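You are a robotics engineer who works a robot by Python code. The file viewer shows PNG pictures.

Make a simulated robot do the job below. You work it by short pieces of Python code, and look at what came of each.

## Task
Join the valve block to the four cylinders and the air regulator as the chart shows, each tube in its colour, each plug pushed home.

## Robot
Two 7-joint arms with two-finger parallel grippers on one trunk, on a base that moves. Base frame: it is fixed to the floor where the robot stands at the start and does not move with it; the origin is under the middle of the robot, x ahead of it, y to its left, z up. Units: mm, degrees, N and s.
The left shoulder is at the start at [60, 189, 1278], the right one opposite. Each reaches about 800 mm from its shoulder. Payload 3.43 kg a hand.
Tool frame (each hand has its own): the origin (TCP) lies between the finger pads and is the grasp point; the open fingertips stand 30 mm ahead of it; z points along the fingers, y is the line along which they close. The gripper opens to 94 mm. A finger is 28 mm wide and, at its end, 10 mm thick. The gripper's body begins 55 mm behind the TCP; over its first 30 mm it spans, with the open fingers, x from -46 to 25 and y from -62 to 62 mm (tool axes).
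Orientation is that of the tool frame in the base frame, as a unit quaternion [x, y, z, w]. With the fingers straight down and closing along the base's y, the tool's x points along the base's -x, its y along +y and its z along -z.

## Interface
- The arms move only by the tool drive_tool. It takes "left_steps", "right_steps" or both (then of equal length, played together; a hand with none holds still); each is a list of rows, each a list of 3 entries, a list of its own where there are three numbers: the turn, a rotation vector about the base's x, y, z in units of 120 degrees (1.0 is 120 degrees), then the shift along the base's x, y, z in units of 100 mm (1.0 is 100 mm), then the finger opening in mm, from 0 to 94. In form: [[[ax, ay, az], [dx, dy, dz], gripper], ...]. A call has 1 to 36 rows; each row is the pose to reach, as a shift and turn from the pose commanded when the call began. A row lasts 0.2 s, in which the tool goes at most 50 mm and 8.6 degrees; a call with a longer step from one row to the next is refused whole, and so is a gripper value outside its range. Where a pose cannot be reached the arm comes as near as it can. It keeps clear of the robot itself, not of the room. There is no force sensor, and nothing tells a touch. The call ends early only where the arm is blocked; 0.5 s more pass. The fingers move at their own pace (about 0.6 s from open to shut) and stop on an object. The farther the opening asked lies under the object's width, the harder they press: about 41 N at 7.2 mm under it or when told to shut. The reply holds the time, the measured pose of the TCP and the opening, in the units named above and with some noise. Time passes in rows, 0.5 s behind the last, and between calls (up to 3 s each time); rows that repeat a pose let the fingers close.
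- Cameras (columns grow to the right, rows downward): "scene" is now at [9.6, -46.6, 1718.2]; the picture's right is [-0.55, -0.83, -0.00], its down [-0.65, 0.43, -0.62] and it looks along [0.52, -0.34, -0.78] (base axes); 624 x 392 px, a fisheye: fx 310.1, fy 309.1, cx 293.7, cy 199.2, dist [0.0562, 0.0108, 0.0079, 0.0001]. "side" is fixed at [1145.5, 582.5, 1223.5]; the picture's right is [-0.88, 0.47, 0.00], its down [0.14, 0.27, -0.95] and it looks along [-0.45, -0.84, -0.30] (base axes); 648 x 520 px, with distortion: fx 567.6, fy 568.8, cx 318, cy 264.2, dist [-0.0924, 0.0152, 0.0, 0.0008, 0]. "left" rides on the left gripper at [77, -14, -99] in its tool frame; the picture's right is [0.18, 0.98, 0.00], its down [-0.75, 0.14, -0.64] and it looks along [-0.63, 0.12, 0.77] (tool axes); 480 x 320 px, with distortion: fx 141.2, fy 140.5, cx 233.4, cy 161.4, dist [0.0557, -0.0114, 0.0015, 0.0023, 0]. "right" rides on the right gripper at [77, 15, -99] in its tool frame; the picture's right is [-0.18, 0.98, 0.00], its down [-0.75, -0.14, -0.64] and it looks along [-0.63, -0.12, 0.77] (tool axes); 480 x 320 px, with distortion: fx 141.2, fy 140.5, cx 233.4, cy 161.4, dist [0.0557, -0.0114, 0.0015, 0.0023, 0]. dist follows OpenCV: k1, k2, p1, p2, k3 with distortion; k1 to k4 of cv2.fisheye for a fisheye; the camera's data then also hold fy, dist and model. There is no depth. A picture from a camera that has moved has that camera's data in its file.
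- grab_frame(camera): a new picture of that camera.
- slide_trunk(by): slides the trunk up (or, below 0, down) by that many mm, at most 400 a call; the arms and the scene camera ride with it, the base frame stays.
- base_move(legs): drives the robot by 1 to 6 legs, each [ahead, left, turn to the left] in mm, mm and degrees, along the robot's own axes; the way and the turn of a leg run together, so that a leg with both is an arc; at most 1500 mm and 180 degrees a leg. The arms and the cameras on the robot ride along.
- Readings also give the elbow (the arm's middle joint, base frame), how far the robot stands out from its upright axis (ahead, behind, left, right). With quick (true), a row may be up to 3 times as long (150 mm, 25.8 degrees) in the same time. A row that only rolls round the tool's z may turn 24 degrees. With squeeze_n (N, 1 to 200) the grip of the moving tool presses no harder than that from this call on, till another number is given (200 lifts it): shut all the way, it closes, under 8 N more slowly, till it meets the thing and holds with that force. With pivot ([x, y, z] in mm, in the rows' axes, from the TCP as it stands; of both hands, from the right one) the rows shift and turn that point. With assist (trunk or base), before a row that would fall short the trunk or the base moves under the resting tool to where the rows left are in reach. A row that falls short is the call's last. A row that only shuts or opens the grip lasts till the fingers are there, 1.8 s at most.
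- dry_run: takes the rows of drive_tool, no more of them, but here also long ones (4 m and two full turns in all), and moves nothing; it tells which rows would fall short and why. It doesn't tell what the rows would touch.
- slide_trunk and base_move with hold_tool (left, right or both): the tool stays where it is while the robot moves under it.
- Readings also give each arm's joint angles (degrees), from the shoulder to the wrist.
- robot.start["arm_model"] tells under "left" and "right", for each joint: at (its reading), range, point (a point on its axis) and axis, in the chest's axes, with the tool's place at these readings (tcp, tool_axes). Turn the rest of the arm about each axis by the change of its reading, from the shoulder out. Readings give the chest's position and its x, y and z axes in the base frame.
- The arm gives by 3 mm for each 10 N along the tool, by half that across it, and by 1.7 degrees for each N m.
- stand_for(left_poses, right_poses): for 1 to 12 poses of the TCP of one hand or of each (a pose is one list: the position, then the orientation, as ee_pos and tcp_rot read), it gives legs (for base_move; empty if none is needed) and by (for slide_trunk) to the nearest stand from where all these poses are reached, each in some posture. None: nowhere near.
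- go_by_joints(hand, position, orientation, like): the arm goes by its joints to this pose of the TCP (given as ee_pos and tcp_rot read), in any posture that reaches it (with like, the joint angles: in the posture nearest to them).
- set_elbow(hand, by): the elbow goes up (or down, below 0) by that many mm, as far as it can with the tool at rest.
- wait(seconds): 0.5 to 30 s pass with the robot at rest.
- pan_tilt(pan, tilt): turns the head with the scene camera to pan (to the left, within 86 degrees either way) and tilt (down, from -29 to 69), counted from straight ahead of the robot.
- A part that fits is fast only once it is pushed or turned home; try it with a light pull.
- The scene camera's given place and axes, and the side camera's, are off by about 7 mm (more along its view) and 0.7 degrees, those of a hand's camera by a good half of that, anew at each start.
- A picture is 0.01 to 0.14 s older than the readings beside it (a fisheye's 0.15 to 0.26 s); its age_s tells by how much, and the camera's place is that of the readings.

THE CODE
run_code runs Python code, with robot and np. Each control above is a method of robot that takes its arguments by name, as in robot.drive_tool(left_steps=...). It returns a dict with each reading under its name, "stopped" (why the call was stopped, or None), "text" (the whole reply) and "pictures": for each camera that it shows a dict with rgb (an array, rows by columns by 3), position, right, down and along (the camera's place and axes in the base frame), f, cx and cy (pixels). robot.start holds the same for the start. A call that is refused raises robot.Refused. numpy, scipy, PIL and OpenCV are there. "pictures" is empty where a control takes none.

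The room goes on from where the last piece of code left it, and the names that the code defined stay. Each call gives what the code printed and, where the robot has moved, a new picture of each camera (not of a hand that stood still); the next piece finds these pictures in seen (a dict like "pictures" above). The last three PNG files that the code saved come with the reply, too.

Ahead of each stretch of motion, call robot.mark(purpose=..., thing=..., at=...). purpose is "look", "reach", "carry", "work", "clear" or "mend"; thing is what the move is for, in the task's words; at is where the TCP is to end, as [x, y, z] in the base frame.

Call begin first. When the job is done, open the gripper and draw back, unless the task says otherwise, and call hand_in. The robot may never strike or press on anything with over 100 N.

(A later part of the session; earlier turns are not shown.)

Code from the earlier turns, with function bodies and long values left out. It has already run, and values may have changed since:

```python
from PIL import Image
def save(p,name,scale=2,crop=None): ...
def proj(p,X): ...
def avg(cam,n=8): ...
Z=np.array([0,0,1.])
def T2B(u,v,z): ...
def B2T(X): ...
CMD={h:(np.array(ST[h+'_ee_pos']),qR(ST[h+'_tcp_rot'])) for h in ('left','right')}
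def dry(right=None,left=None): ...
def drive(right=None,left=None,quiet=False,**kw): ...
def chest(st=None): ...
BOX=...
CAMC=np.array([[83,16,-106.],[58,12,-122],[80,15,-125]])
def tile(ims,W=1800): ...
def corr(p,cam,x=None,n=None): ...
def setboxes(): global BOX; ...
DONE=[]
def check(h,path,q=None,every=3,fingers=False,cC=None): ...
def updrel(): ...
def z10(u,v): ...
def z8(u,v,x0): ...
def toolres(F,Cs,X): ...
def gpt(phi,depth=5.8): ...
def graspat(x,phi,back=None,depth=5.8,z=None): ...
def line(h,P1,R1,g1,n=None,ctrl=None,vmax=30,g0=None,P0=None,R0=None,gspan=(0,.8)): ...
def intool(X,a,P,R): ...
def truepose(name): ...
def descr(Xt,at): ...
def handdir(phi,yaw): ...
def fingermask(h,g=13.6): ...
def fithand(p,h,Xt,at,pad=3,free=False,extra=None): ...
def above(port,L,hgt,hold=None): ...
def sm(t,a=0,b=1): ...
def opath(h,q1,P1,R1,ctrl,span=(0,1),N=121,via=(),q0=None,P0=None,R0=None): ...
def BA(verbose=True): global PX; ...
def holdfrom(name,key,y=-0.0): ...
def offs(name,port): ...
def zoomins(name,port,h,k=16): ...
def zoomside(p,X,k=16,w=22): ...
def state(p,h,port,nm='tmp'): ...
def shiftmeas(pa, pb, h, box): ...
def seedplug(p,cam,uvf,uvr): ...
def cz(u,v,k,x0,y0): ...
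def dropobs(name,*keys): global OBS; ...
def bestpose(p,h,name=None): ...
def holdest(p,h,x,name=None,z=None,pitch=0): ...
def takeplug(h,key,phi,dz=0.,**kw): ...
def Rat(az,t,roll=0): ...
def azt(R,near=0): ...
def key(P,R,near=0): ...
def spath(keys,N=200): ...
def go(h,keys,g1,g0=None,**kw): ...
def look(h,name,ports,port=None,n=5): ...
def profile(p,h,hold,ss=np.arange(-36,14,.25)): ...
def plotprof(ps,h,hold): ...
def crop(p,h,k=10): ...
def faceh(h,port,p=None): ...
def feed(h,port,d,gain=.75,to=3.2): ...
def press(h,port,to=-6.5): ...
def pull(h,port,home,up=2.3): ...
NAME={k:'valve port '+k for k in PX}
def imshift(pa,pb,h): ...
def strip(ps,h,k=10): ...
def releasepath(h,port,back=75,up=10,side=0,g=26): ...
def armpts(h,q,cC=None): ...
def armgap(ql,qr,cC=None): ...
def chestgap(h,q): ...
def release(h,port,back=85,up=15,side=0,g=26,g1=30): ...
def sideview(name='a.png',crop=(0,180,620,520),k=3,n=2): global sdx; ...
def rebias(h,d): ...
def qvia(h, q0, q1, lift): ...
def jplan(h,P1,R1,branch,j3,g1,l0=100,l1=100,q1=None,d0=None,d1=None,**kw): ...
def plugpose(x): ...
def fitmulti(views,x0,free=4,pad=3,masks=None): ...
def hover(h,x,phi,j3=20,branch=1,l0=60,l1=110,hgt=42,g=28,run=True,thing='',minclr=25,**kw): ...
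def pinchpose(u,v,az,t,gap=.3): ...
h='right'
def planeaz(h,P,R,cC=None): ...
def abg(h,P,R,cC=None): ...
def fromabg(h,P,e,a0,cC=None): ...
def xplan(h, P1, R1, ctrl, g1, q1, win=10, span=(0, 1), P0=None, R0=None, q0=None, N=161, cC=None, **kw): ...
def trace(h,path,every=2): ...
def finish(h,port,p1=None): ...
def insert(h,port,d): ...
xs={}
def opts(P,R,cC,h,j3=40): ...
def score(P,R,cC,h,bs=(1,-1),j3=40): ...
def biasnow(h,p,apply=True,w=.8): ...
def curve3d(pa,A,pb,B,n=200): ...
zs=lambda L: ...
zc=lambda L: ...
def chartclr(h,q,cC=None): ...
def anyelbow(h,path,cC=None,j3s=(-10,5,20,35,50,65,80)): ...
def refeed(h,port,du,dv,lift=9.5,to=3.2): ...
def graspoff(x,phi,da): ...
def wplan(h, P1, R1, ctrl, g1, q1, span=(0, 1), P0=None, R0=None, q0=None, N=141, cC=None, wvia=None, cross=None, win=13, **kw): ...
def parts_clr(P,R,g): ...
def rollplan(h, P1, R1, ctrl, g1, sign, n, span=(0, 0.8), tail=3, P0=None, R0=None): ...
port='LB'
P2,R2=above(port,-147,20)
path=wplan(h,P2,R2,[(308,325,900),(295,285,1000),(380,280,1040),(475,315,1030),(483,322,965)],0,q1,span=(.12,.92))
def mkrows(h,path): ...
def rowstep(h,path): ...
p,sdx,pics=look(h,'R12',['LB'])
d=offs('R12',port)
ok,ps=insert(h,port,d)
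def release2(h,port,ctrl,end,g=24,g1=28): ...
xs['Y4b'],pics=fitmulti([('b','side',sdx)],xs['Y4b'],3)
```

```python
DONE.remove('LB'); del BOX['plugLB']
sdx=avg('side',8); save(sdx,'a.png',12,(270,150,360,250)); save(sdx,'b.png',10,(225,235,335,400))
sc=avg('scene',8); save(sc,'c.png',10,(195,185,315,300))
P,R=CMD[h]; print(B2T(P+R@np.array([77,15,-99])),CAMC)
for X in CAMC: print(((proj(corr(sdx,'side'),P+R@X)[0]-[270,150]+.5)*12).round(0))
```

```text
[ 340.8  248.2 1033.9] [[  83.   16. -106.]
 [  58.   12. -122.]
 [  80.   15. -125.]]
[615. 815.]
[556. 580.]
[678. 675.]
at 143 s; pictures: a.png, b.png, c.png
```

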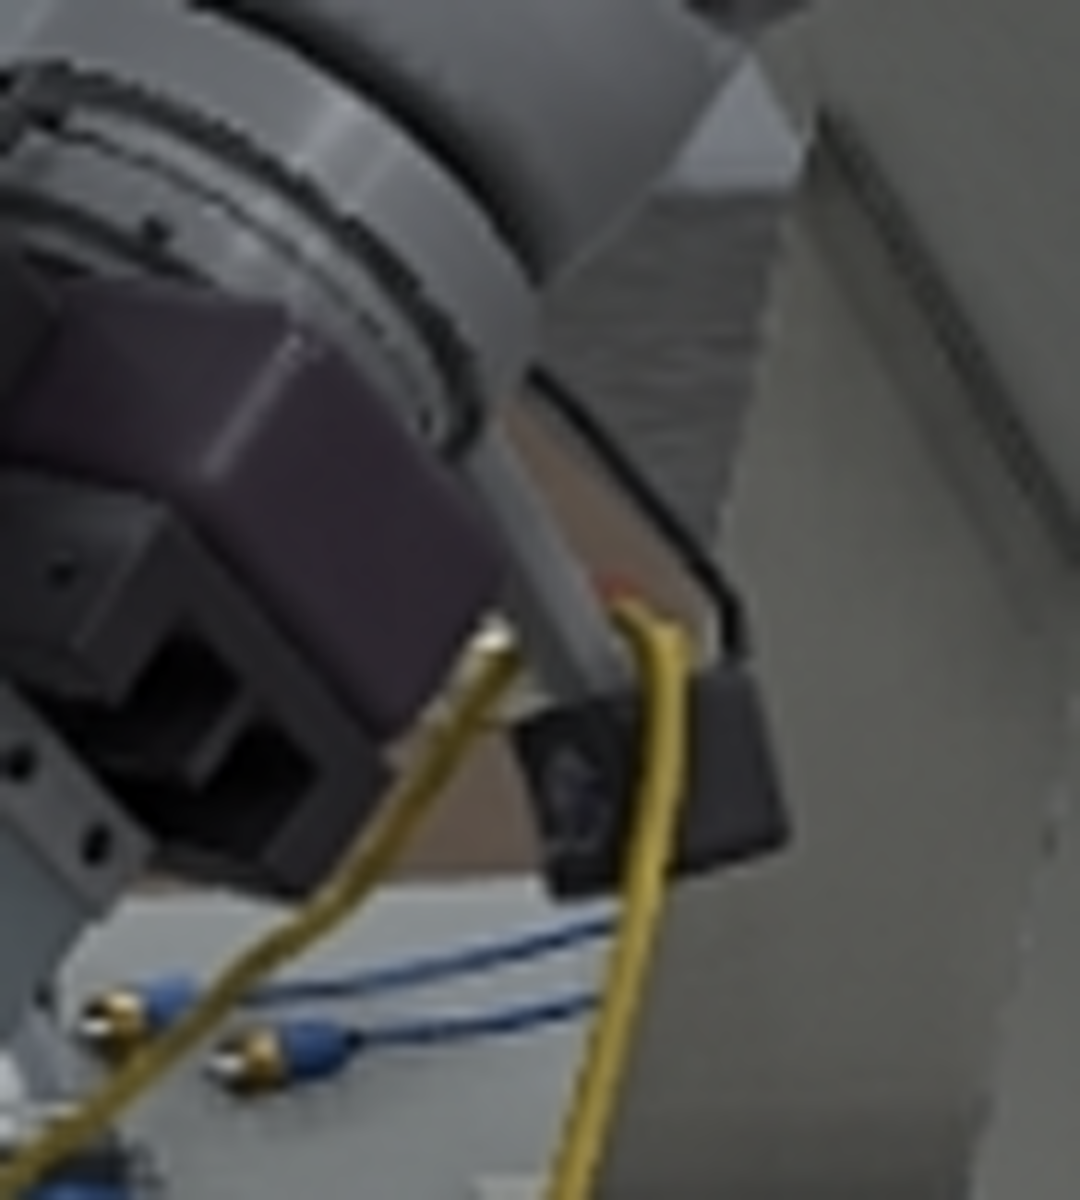

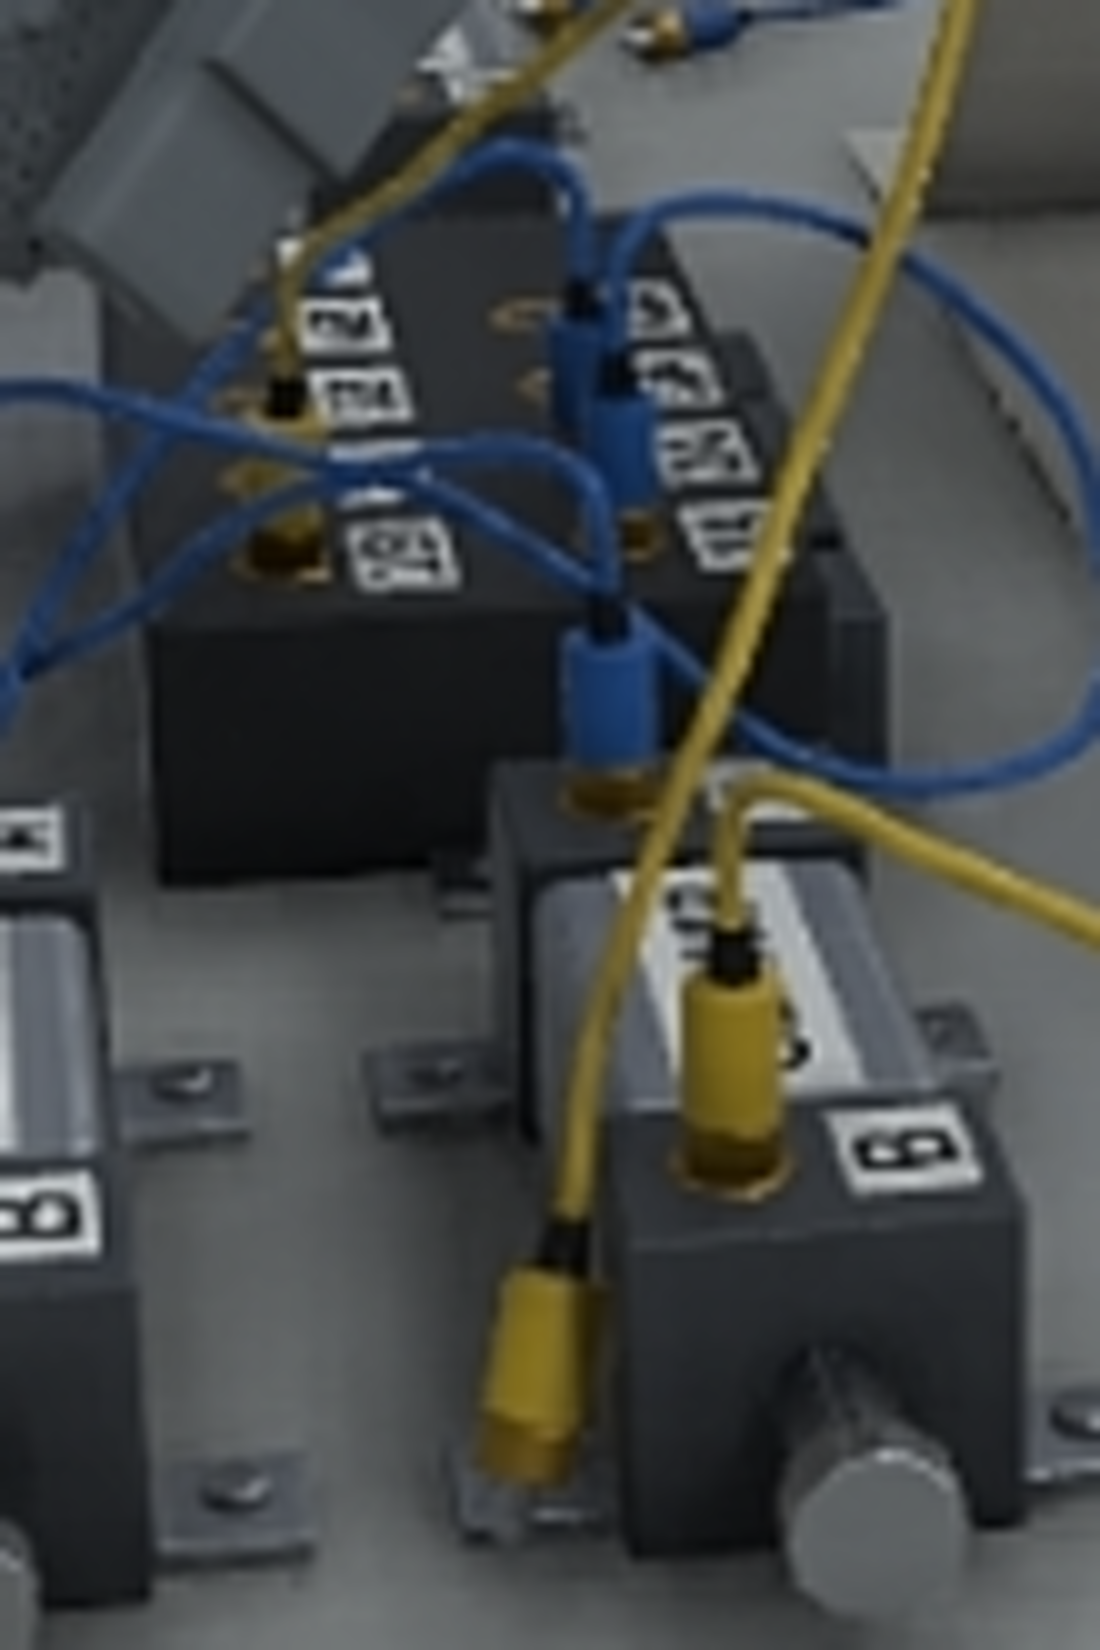

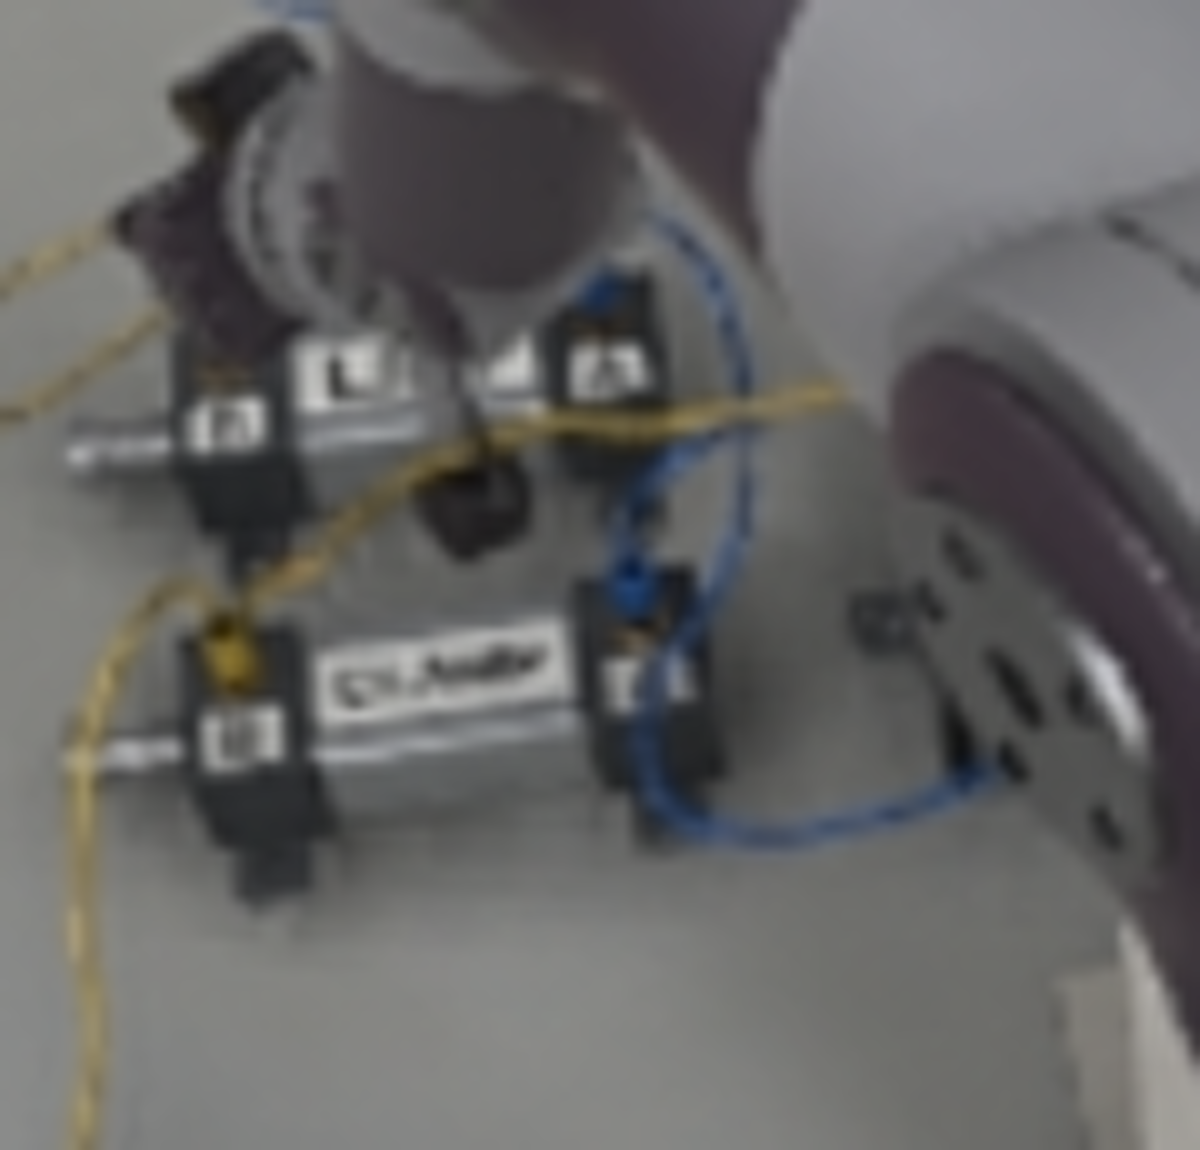

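```python
KC=np.array([78,15,-112.])
def camkey(u,v,z,az,t):
    R=Rat(az,t); return np.r_[B2T(T2B(u,v,z)-R@KC),az,t]
P,R=CMD[h]; print(B2T(P+R@KC))
path=go(h,[camkey(335,238,1080,-147,-46),camkey(315,250,1112,-147,-46)],28,vmax=14)
Q=check(h,path,fingers=True,every=3); t=dry(**{h:path})['text']; print(t); m=anyelbow(h,path)
if t.startswith('every') and m>25:
    robot.mark(purpose='mend',thing='yellow tube caught on the hand camera',at=path[-1][0].tolist()); drive(**{h:path})
    sideview('a.png',(190,100,480,410),4,3)
```

```text
[ 332.4  242.7 1042.3]
0 [ 454.  302. 1024.] [ -1  35  43  82 -15 -26   7] e 0.000 clr 107 plugCB
3 [ 456.  299. 1059.] [  0  30  41  86 -18 -24  10] e 0.000 clr 138 chart
6 [ 439.  309. 1088.] [ -3  24  42  90 -14 -22   8] e 0.000 clr 150 chart
7 [ 436.  311. 1090.] [ -3  23  42  91 -13 -22   8] e 0.000 clr 152 chart
rows 8 min clr 107 plugCB at 0 max e 0.000 max dq [1. 2. 1. 2. 2. 1. 1.] steps 12.7 0.0
every row is in reach
chart/wall clr by elbow {-10: 125, 5: 125, 20: 125, 35: 125, 50: 125, 65: 124, 80: 120}
right T [ 434.8  307.9 1089.3] err(uvz) [-1.39, -2.94, -1.01] ang 0.31 w 27.6 q [-3.4, 22.2, 42.0, 91.2, -12.4, -21.8, 6.9] chest z 1279.8
at 147 s; pictures: scene, right, side, a.png
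```

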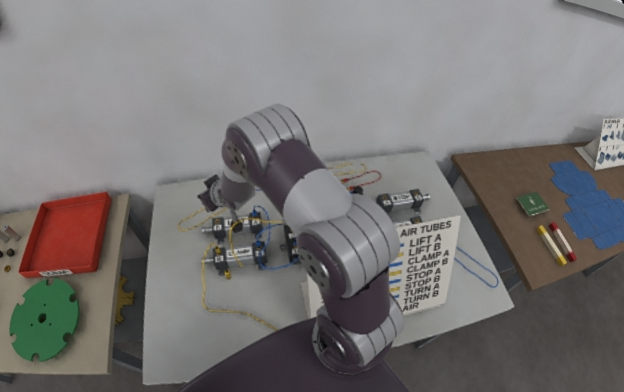

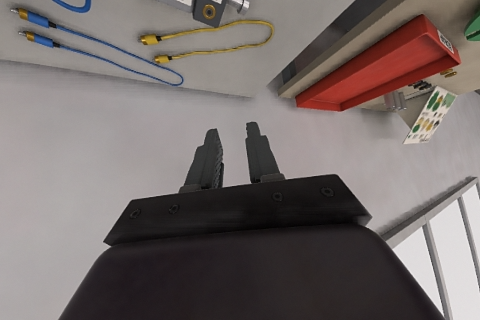

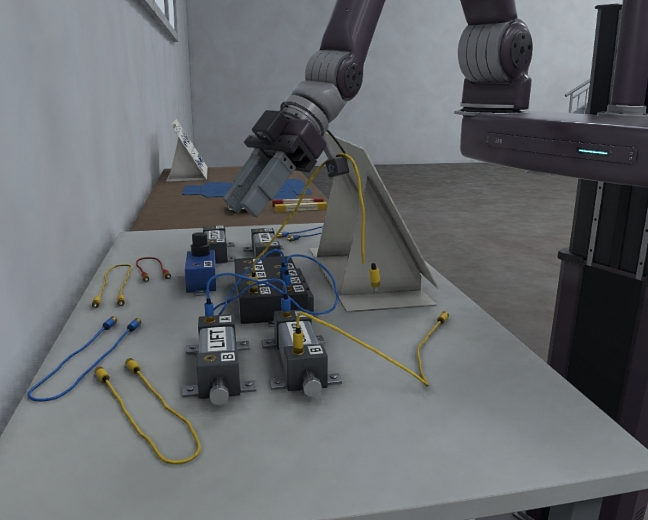

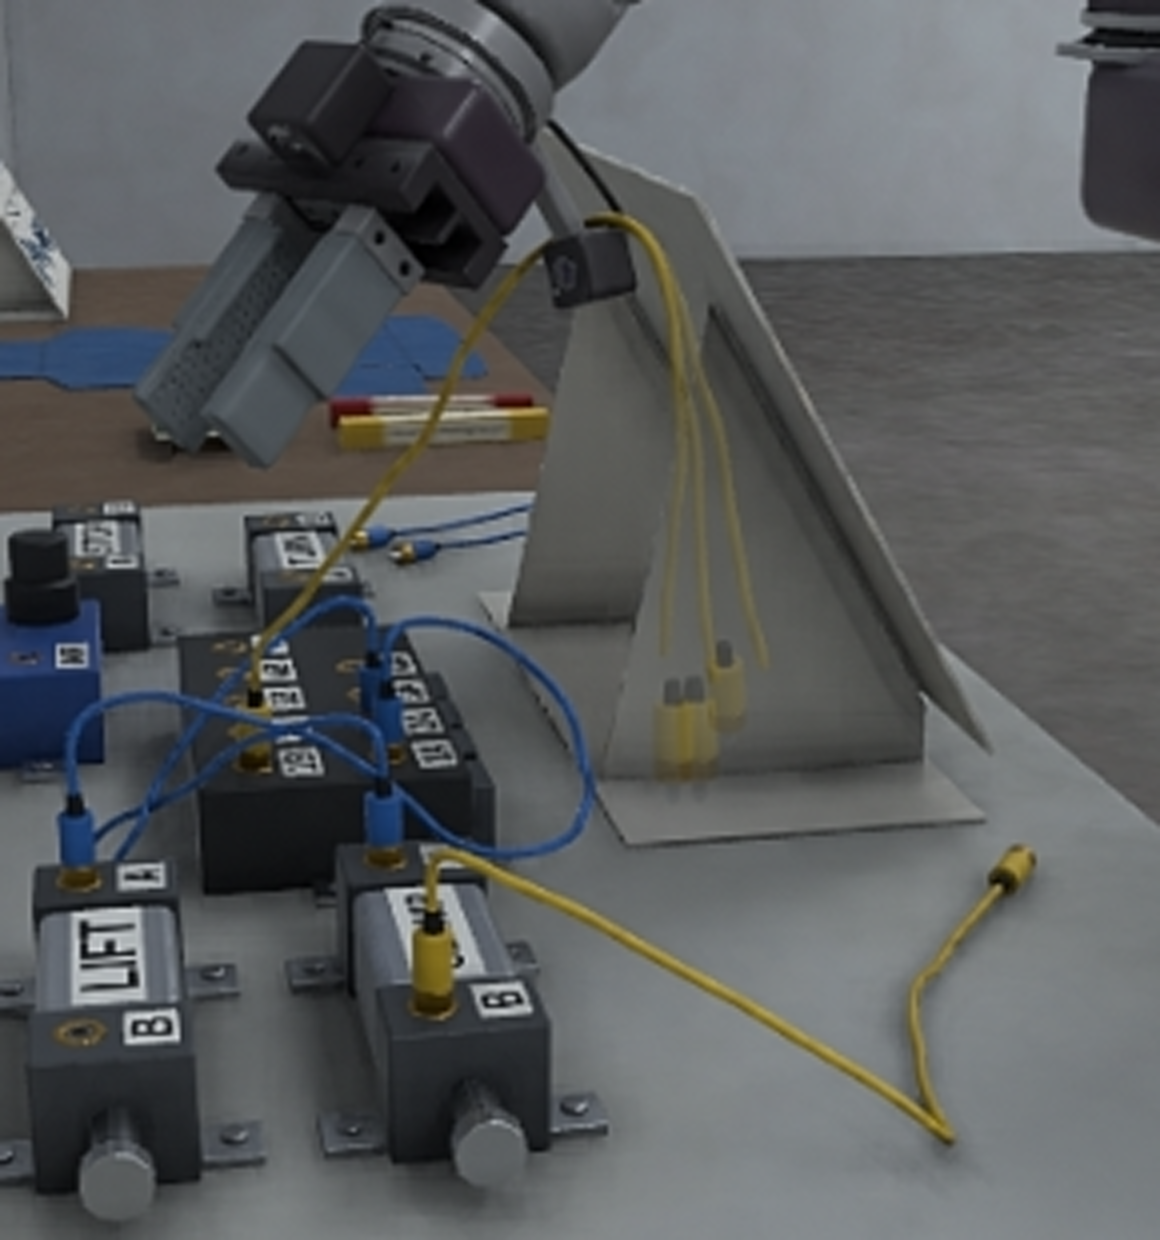

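```python
sideview('a.png',(190,100,480,410),3,2); sc=avg('scene',2)
path=go(h,[camkey(303,285,1045,-147,-48),camkey(295,280,1000,-147,-58),camkey(282,252,955,-147,-76)],28,vmax=18,wmax=4.5)
Q=check(h,path,fingers=True,every=3); t=dry(**{h:path})['text']; print(t); m=anyelbow(h,path); print(min(chestgap(h,q) for q in Q))
if t.startswith('every') and m>25:
    robot.mark(purpose='mend',thing='lay the hanging yellow plug on the table',at=path[-1][0].tolist()); drive(**{h:path})
    sideview('b.png',(190,150,480,410),5,3)
```

```text
0 [ 435.  314. 1086.] [ -4  24  42  90 -12 -22   7] e 0.000 clr 151 chart
3 [ 429.  339. 1047.] [ -8  30  44  85  -4 -26   2] e 0.000 clr 119 plugCB
6 [ 420.  344. 1010.] [ -9  36  50  82  -1 -42   0] e 0.000 clr 87 plugCB
9 [ 408.  329. 1004.] [ -8  40  57  80  -2 -63   0] e 0.000 clr 80 plugCB
12 [ 397.  309. 1004.] [ -5  43  62  78  -4 -78   0] e 0.000 clr 61 chart
rows 13 min clr 61 chart at 12 max e 0.000 max dq [1. 2. 2. 2. 3. 7. 2.] steps 16.6 4.1
every row is in reach
chart/wall clr by elbow {-10: 58, 5: 58, 20: 58, 35: 58, 50: 58, 65: 58, 80: 55}
166.2595739920037
right T [ 397.6  306.5 1002.2] err(uvz) [0.42, -2.36, -1.39] ang 0.31 w 27.6 q [-5.3, 42.4, 62.0, 77.8, -4.5, -78.5, -0.2] chest z 1279.8
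at 157 s; pictures: scene, right, side, a.png, b.png
```

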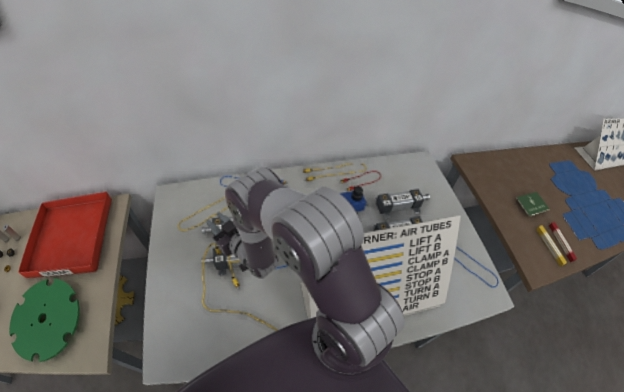

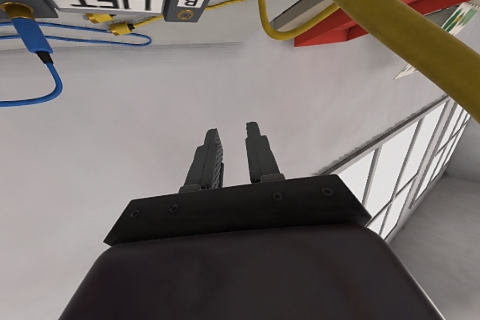

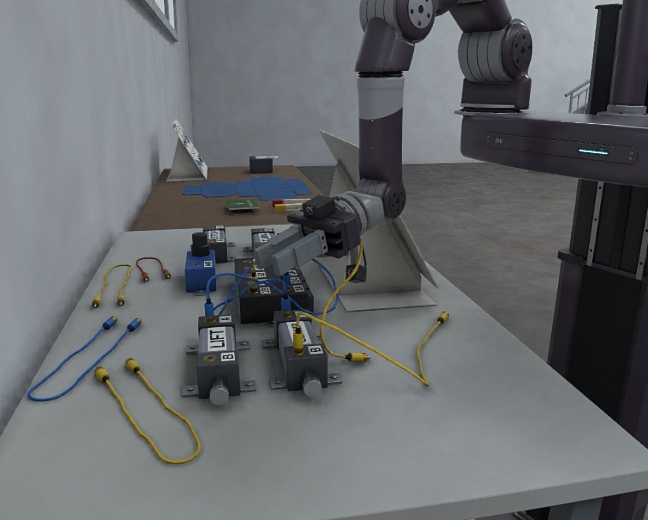

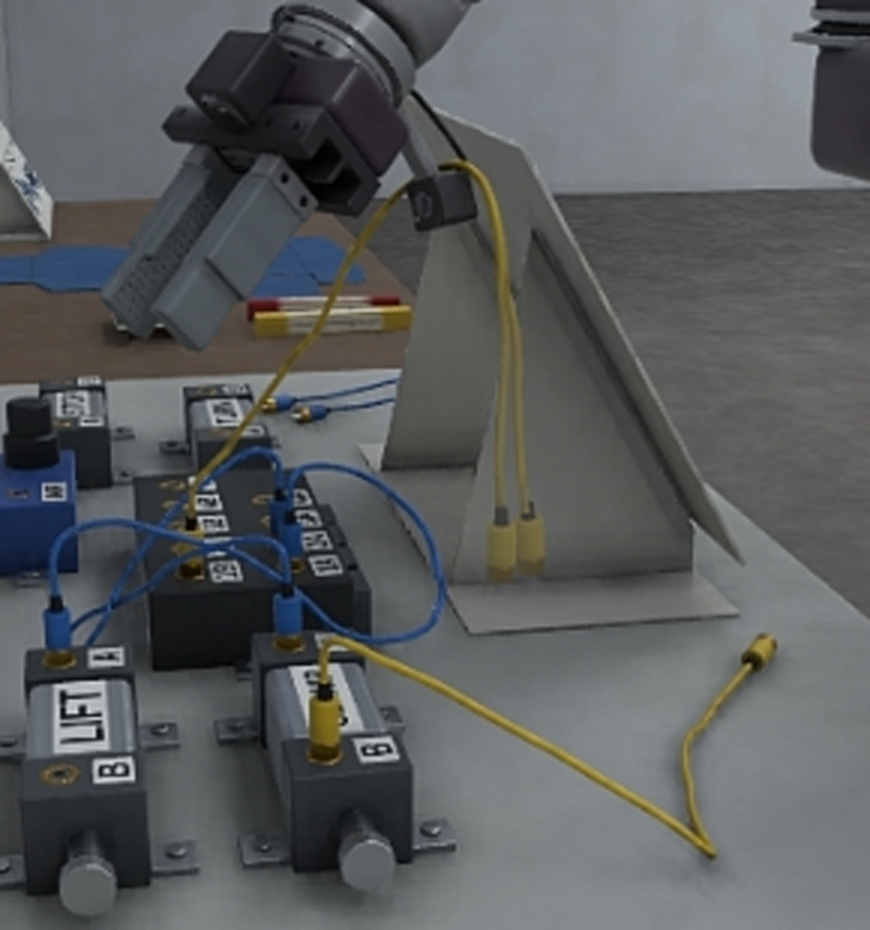

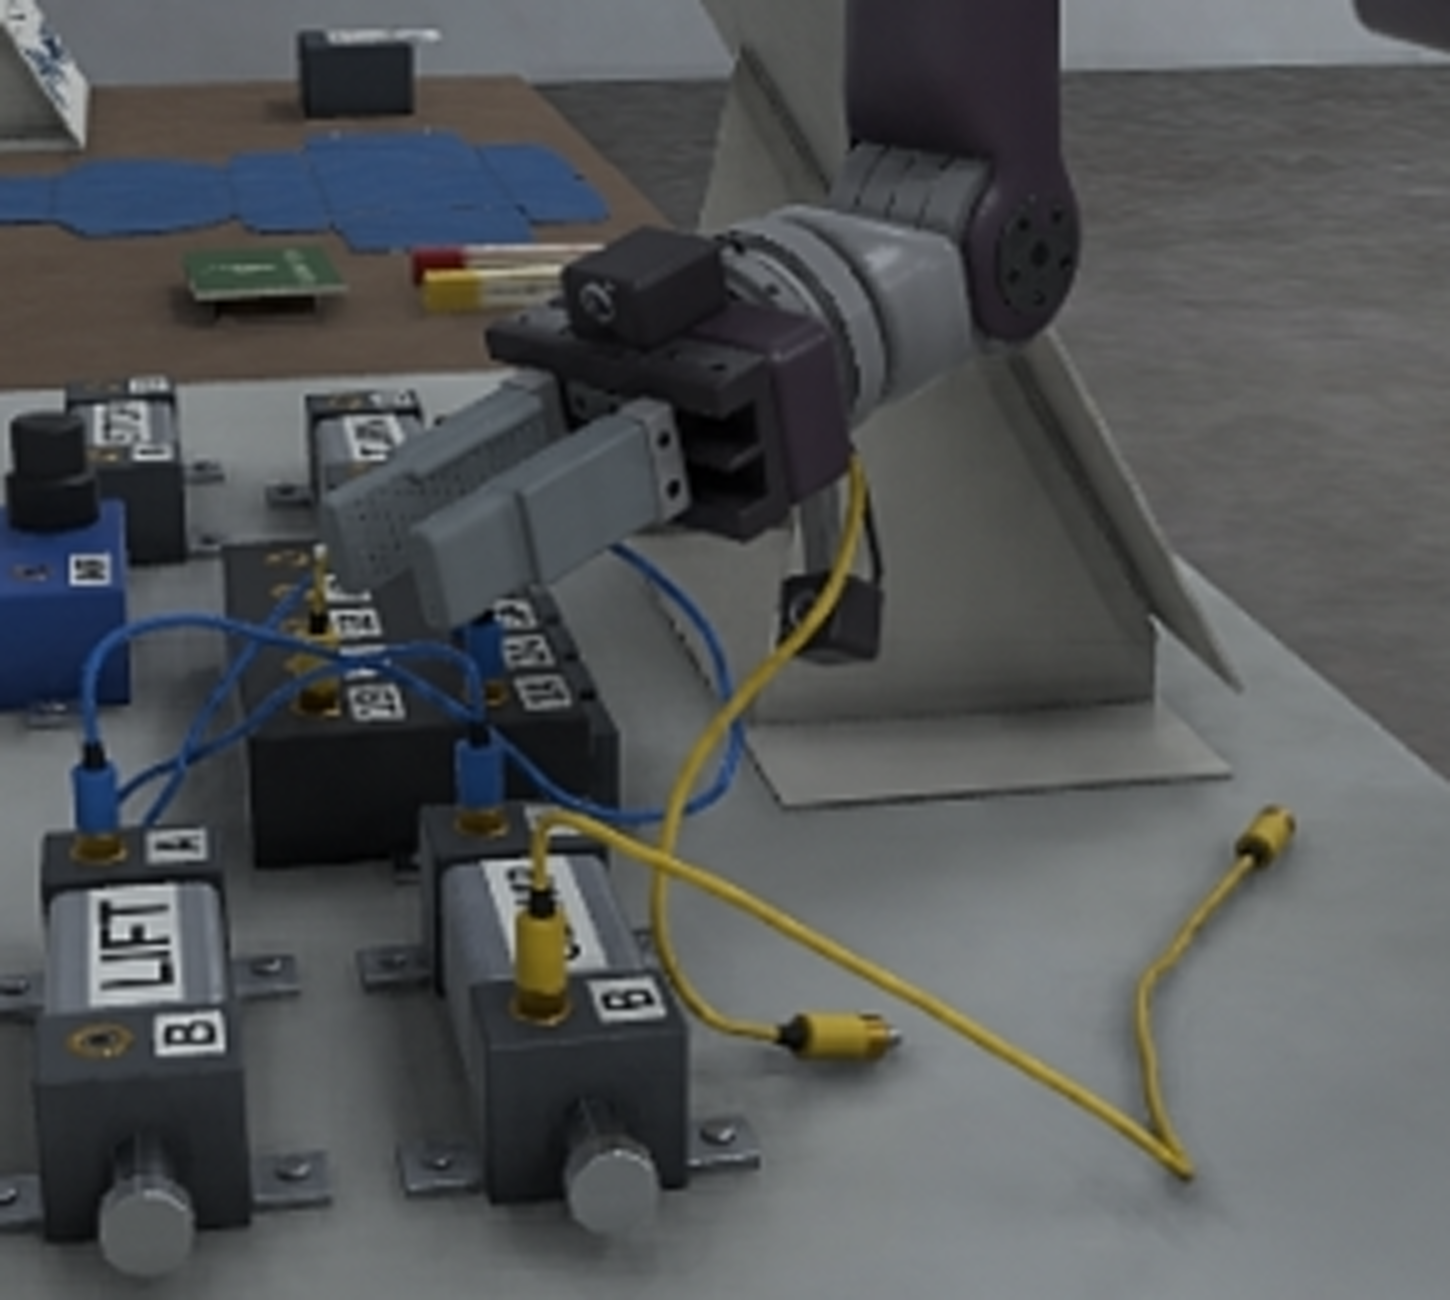

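```python
path=go(h,[camkey(305,245,965,-147,-84),camkey(335,240,1000,-147,-92),camkey(350,240,1050,-147,-92)],28,vmax=18,wmax=4.5)
Q=check(h,path,fingers=True,every=3); t=dry(**{h:path})['text']; print(t); m=anyelbow(h,path); print(min(chestgap(h,q) for q in Q))
if t.startswith('every') and m>25:
    robot.mark(purpose='mend',thing='free the hand camera from the yellow tube',at=path[-1][0].tolist()); drive(**{h:path})
    sideview('b.png',(190,120,480,410),5,2)
```

```text
0 [ 400.  307. 1007.] [ -5  43  62  77  -5 -79   0] e 0.000 clr 58 chart
3 [ 419.  294. 1043.] [ -1  42  63  75  -9 -87   0] e 0.000 clr 44 chart
6 [ 436.  287. 1085.] [  2  38  62  77 -12 -89   1] e 0.000 clr 43 chart
9 [ 448.  287. 1127.] [  3  30  60  82 -13 -84   2] e 0.000 clr 51 chart
10 [ 450.  287. 1132.] [  3  29  60  82 -13 -84   2] e 0.000 clr 52 chart
rows 11 min clr 41 chart at 5 max e 0.000 max dq [2. 3. 1. 2. 2. 3. 0.] steps 15.5 3.3
every row is in reach
chart/wall clr by elbow {-10: 39, 5: 39, 20: 39, 35: 39, 50: 39, 65: 39, 80: 36}
165.98391375008214
right T [ 449.6  285.7 1131.3] err(uvz) [-0.16, -1.16, -0.56] ang 0.29 w 27.6 q [2.9, 28.6, 60.4, 82.6, -12.9, -83.9, 1.9] chest z 1279.8
at 160 s; pictures: scene, right, side, b.png
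```

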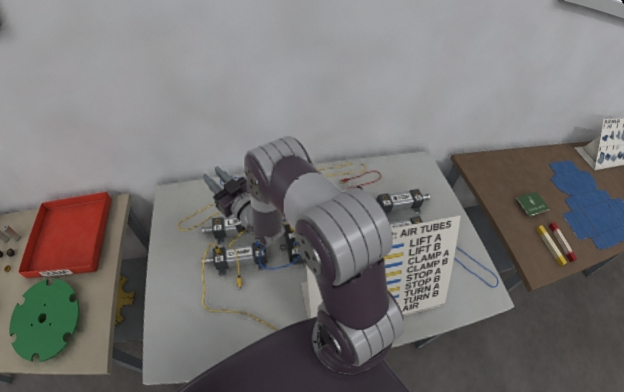

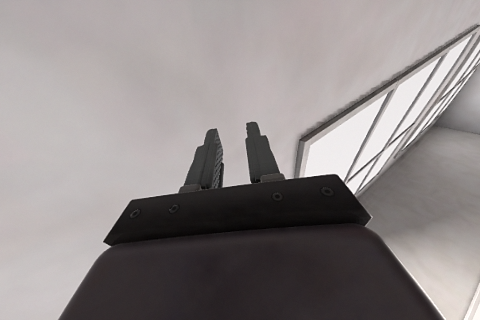

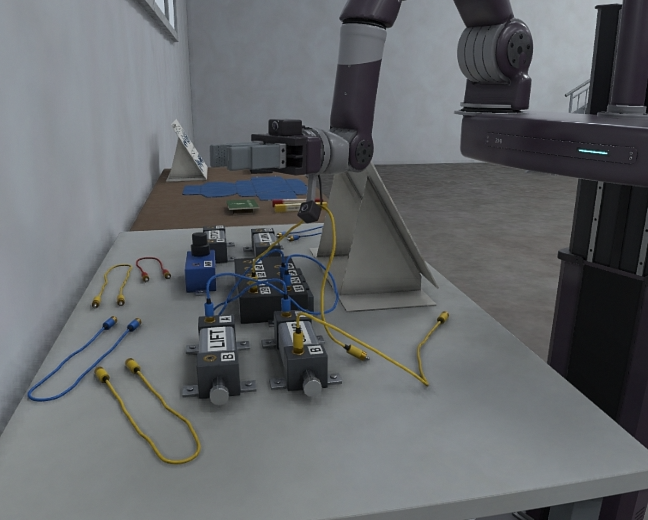

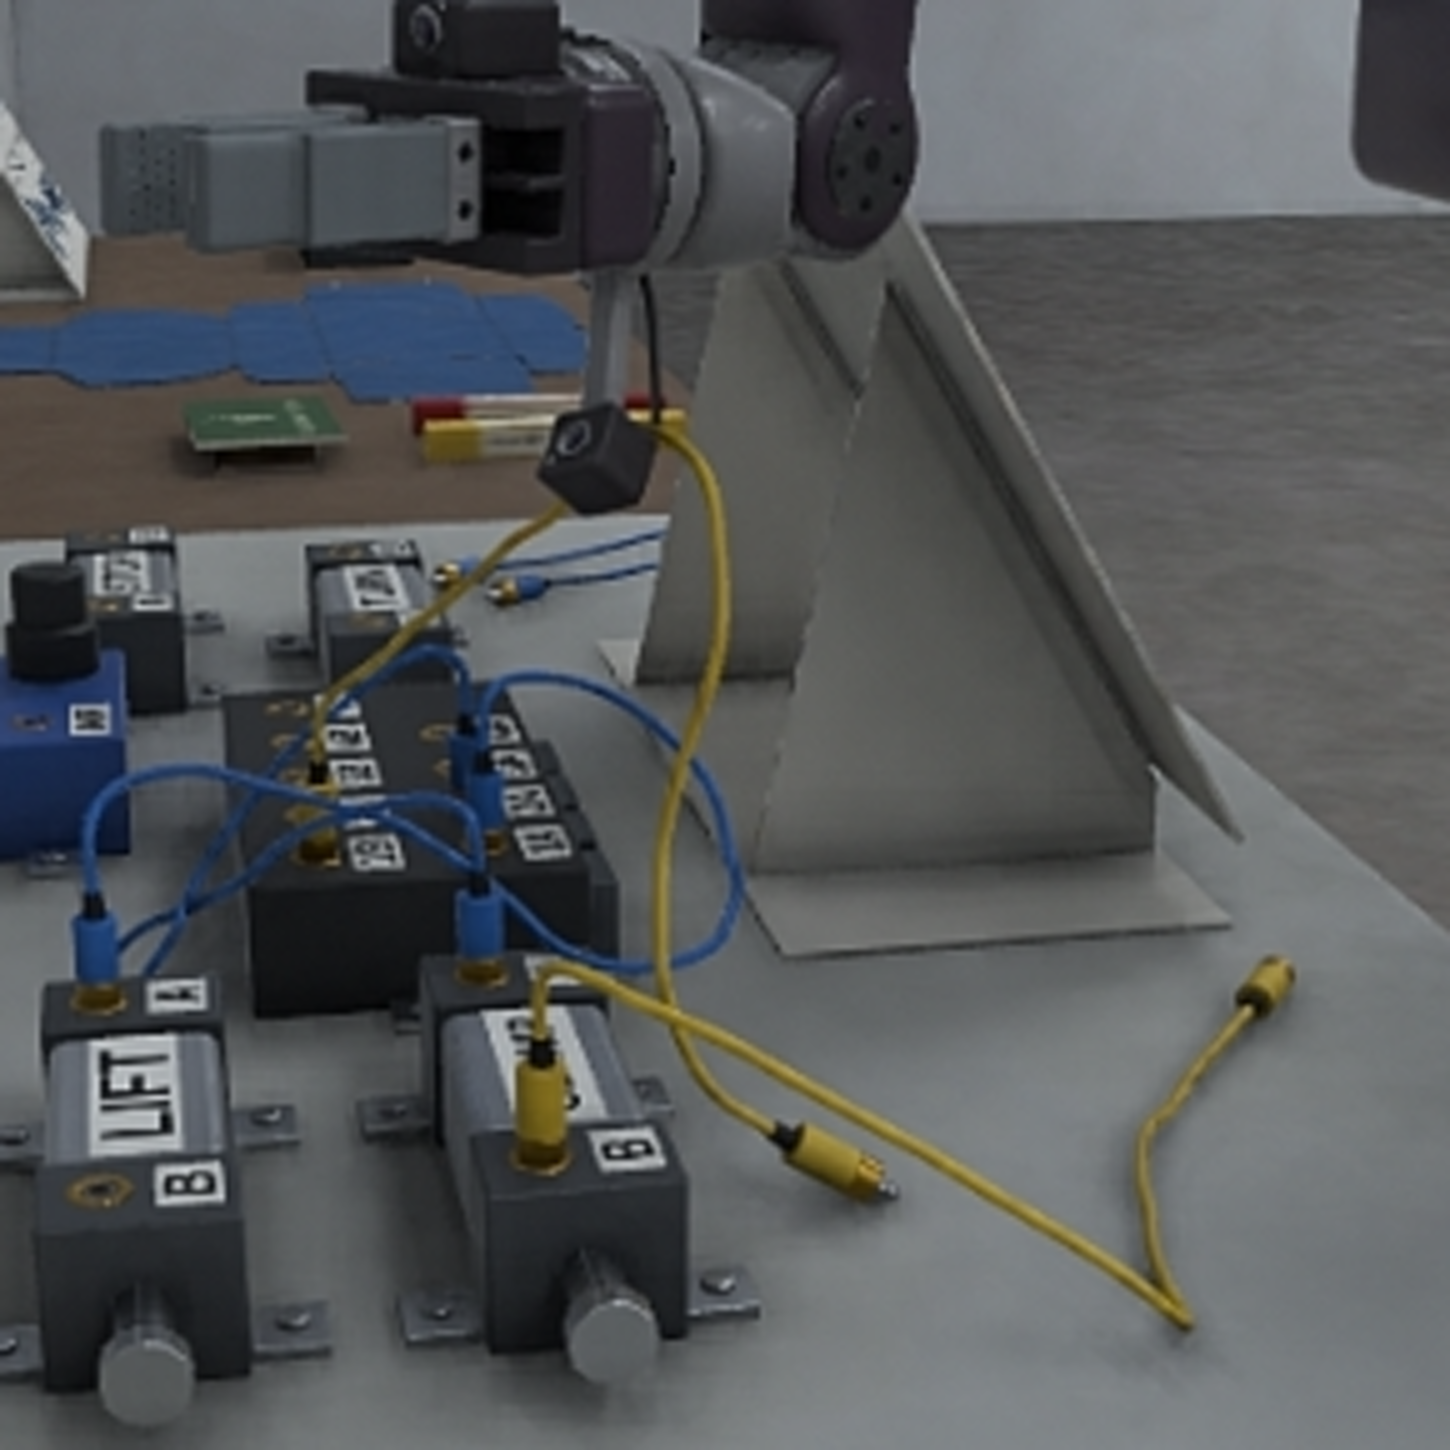

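```python
path=go(h,[camkey(365,252,1030,-147,-104),camkey(392,272,1022,-147,-110)],28,vmax=18,wmax=6)
Q=check(h,path,fingers=True,every=3); t=dry(**{h:path})['text']; print(t); m=anyelbow(h,path); print(min(chestgap(h,q) for q in Q))
if t.startswith('every') and m>22:
    robot.mark(purpose='mend',thing='free the hand camera from the yellow tube',at=path[-1][0].tolist()); drive(**{h:path})
    sideview('b.png',(190,120,480,410),5,2)
```

```text
0 [ 449.  287. 1132.] [  3  30  61  81 -13 -85   2] e 0.000 clr 52 chart
3 [ 453.  292. 1133.] [  2  40  61  70 -11 -98   2] e 0.000 clr 61 chart
5 [ 466.  302. 1134.] [  1  45  59  65 -10 -99   2] e 0.000 clr 74 chart
rows 6 min clr 52 chart at 1 max e 0.000 max dq [1. 4. 2. 5. 1. 5. 0.] steps 11.4 4.8
every row is in reach
chart/wall clr by elbow {-10: 50, 5: 50, 20: 49, 35: 49, 50: 49, 65: 49, 80: 46}
171.5229100072389
right T [ 466.7  301.4 1133. ] err(uvz) [0.6, -0.8, -0.6] ang 0.37 w 27.6 q [0.8, 44.2, 59.5, 65.3, -9.7, -99.5, 2.1] chest z 1279.8
at 162 s; pictures: scene, right, side, b.png
```

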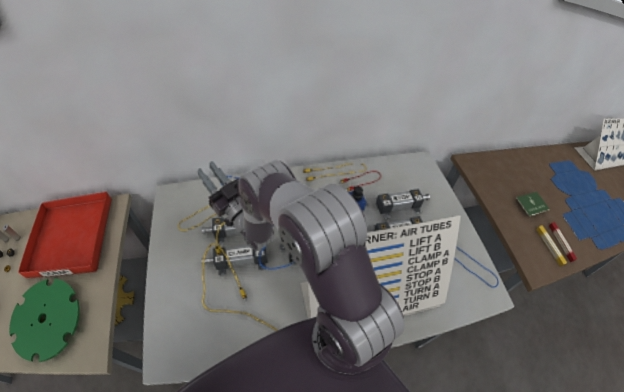

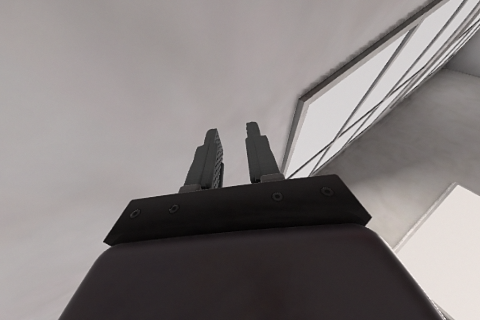

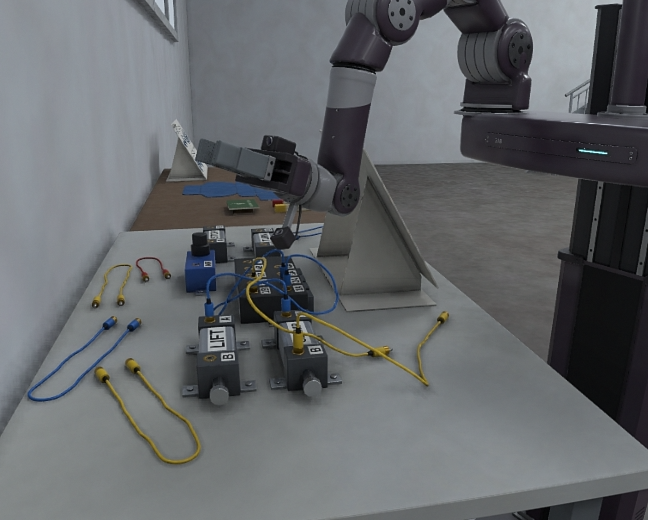

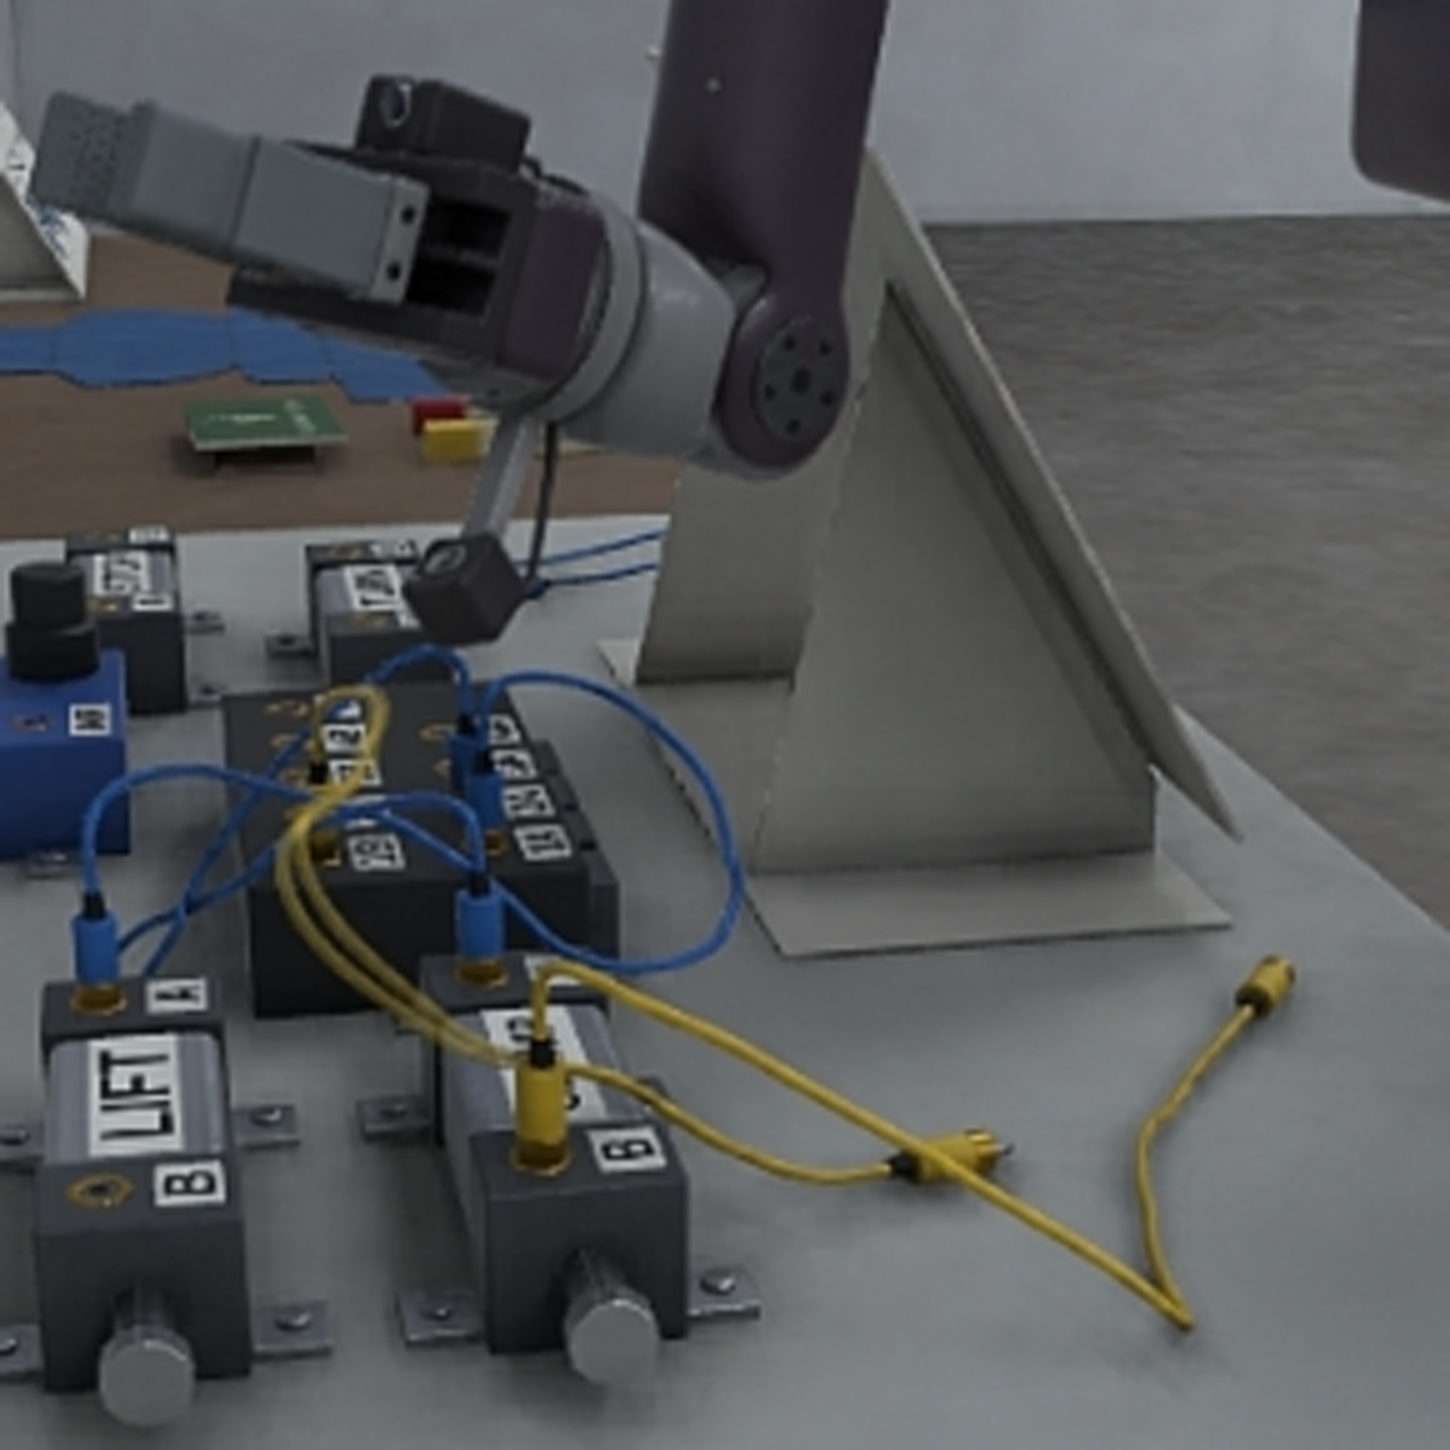

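```python
sdx=avg('side',4); sdx=avg('side',6); sc=avg('scene',6); save(sdx,'a.png',6,(230,240,450,400)); save(sc,'b.png',9,(190,200,320,330))
x0=seedplug(sdx,'side',cz(990,1150,5,190,120),cz(915,1165,5,190,120)); print(x0)
x,pics=fitmulti([('b','side',sdx),('c','scene',sc)],list(x0[:3])+[0,0],3); Image.fromarray(tile(pics)).save('c.png'); xs['Y3a']=x
for da in (10,0,-10,-20):
    for ph in (42,46,50):
        P,R=graspat(graspoff(x,ph,da),ph); print(da,ph,parts_clr(P,R,26),'R',opts(P,R,chest(),'right'),' L',opts(P,R,chest(),'left'))
```

```text
[ 231.6  270.8 -168.1]
fit [231.8, 271.9, -167.9, 0.0, 0.0] rms 1.70
10 42 ['body -2.5 Ccyl', 'fing 24.8 Ccyl'] R --  L --
10 46 ['body 0.5 Ccyl', 'fing 28.7 Ccyl'] R --  L --
10 50 ['body 7.0 Ccyl', 'fing 33.1 Ccyl'] R --  L --
0 42 ['body -4.1 Ccyl', 'fing 26.6 Ccyl'] R --  L --
0 46 ['body 0.5 Ccyl', 'fing 30.6 Ccyl'] R --  L --
0 50 ['body 6.9 Ccyl', 'fing 35.0 Ccyl'] R --  L --
-10 42 ['body -2.5 Ccyl', 'fing 30.6 Ccyl'] R [-3, 92, 36, 6, -162, -91, -163] clr -3 Ccyl cg 107  L --
-10 46 ['body 0.5 Ccyl', 'fing 34.5 Ccyl'] R [-4, 83, 40, 17, -163, -81, -164] clr 1 Ccyl cg 118  L --
-10 50 ['body 7.1 Ccyl', 'fing 38.9 Ccyl'] R [-4, 77, 40, 29, -163, -72, -165] clr 8 Ccyl cg 130  L --
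-20 42 ['body -3.8 Ccyl', 'fing 28.0 Ccyl'] R [0, 85, 40, 15, -157, -84, -161] clr -4 Ccyl cg 118  L --
-20 46 ['body 0.5 Ccyl', 'fing 31.9 Ccyl'] R [-1, 79, 40, 27, -158, -75, -162] clr 1 Ccyl cg 131  L --
-20 50 ['body 6.9 Ccyl', 'fing 36.4 Ccyl'] R [-1, 74, 40, 36, -158, -67, -163] clr 7 Ccyl cg 139  L --
at 162 s; pictures: a.png, b.png, c.png
```

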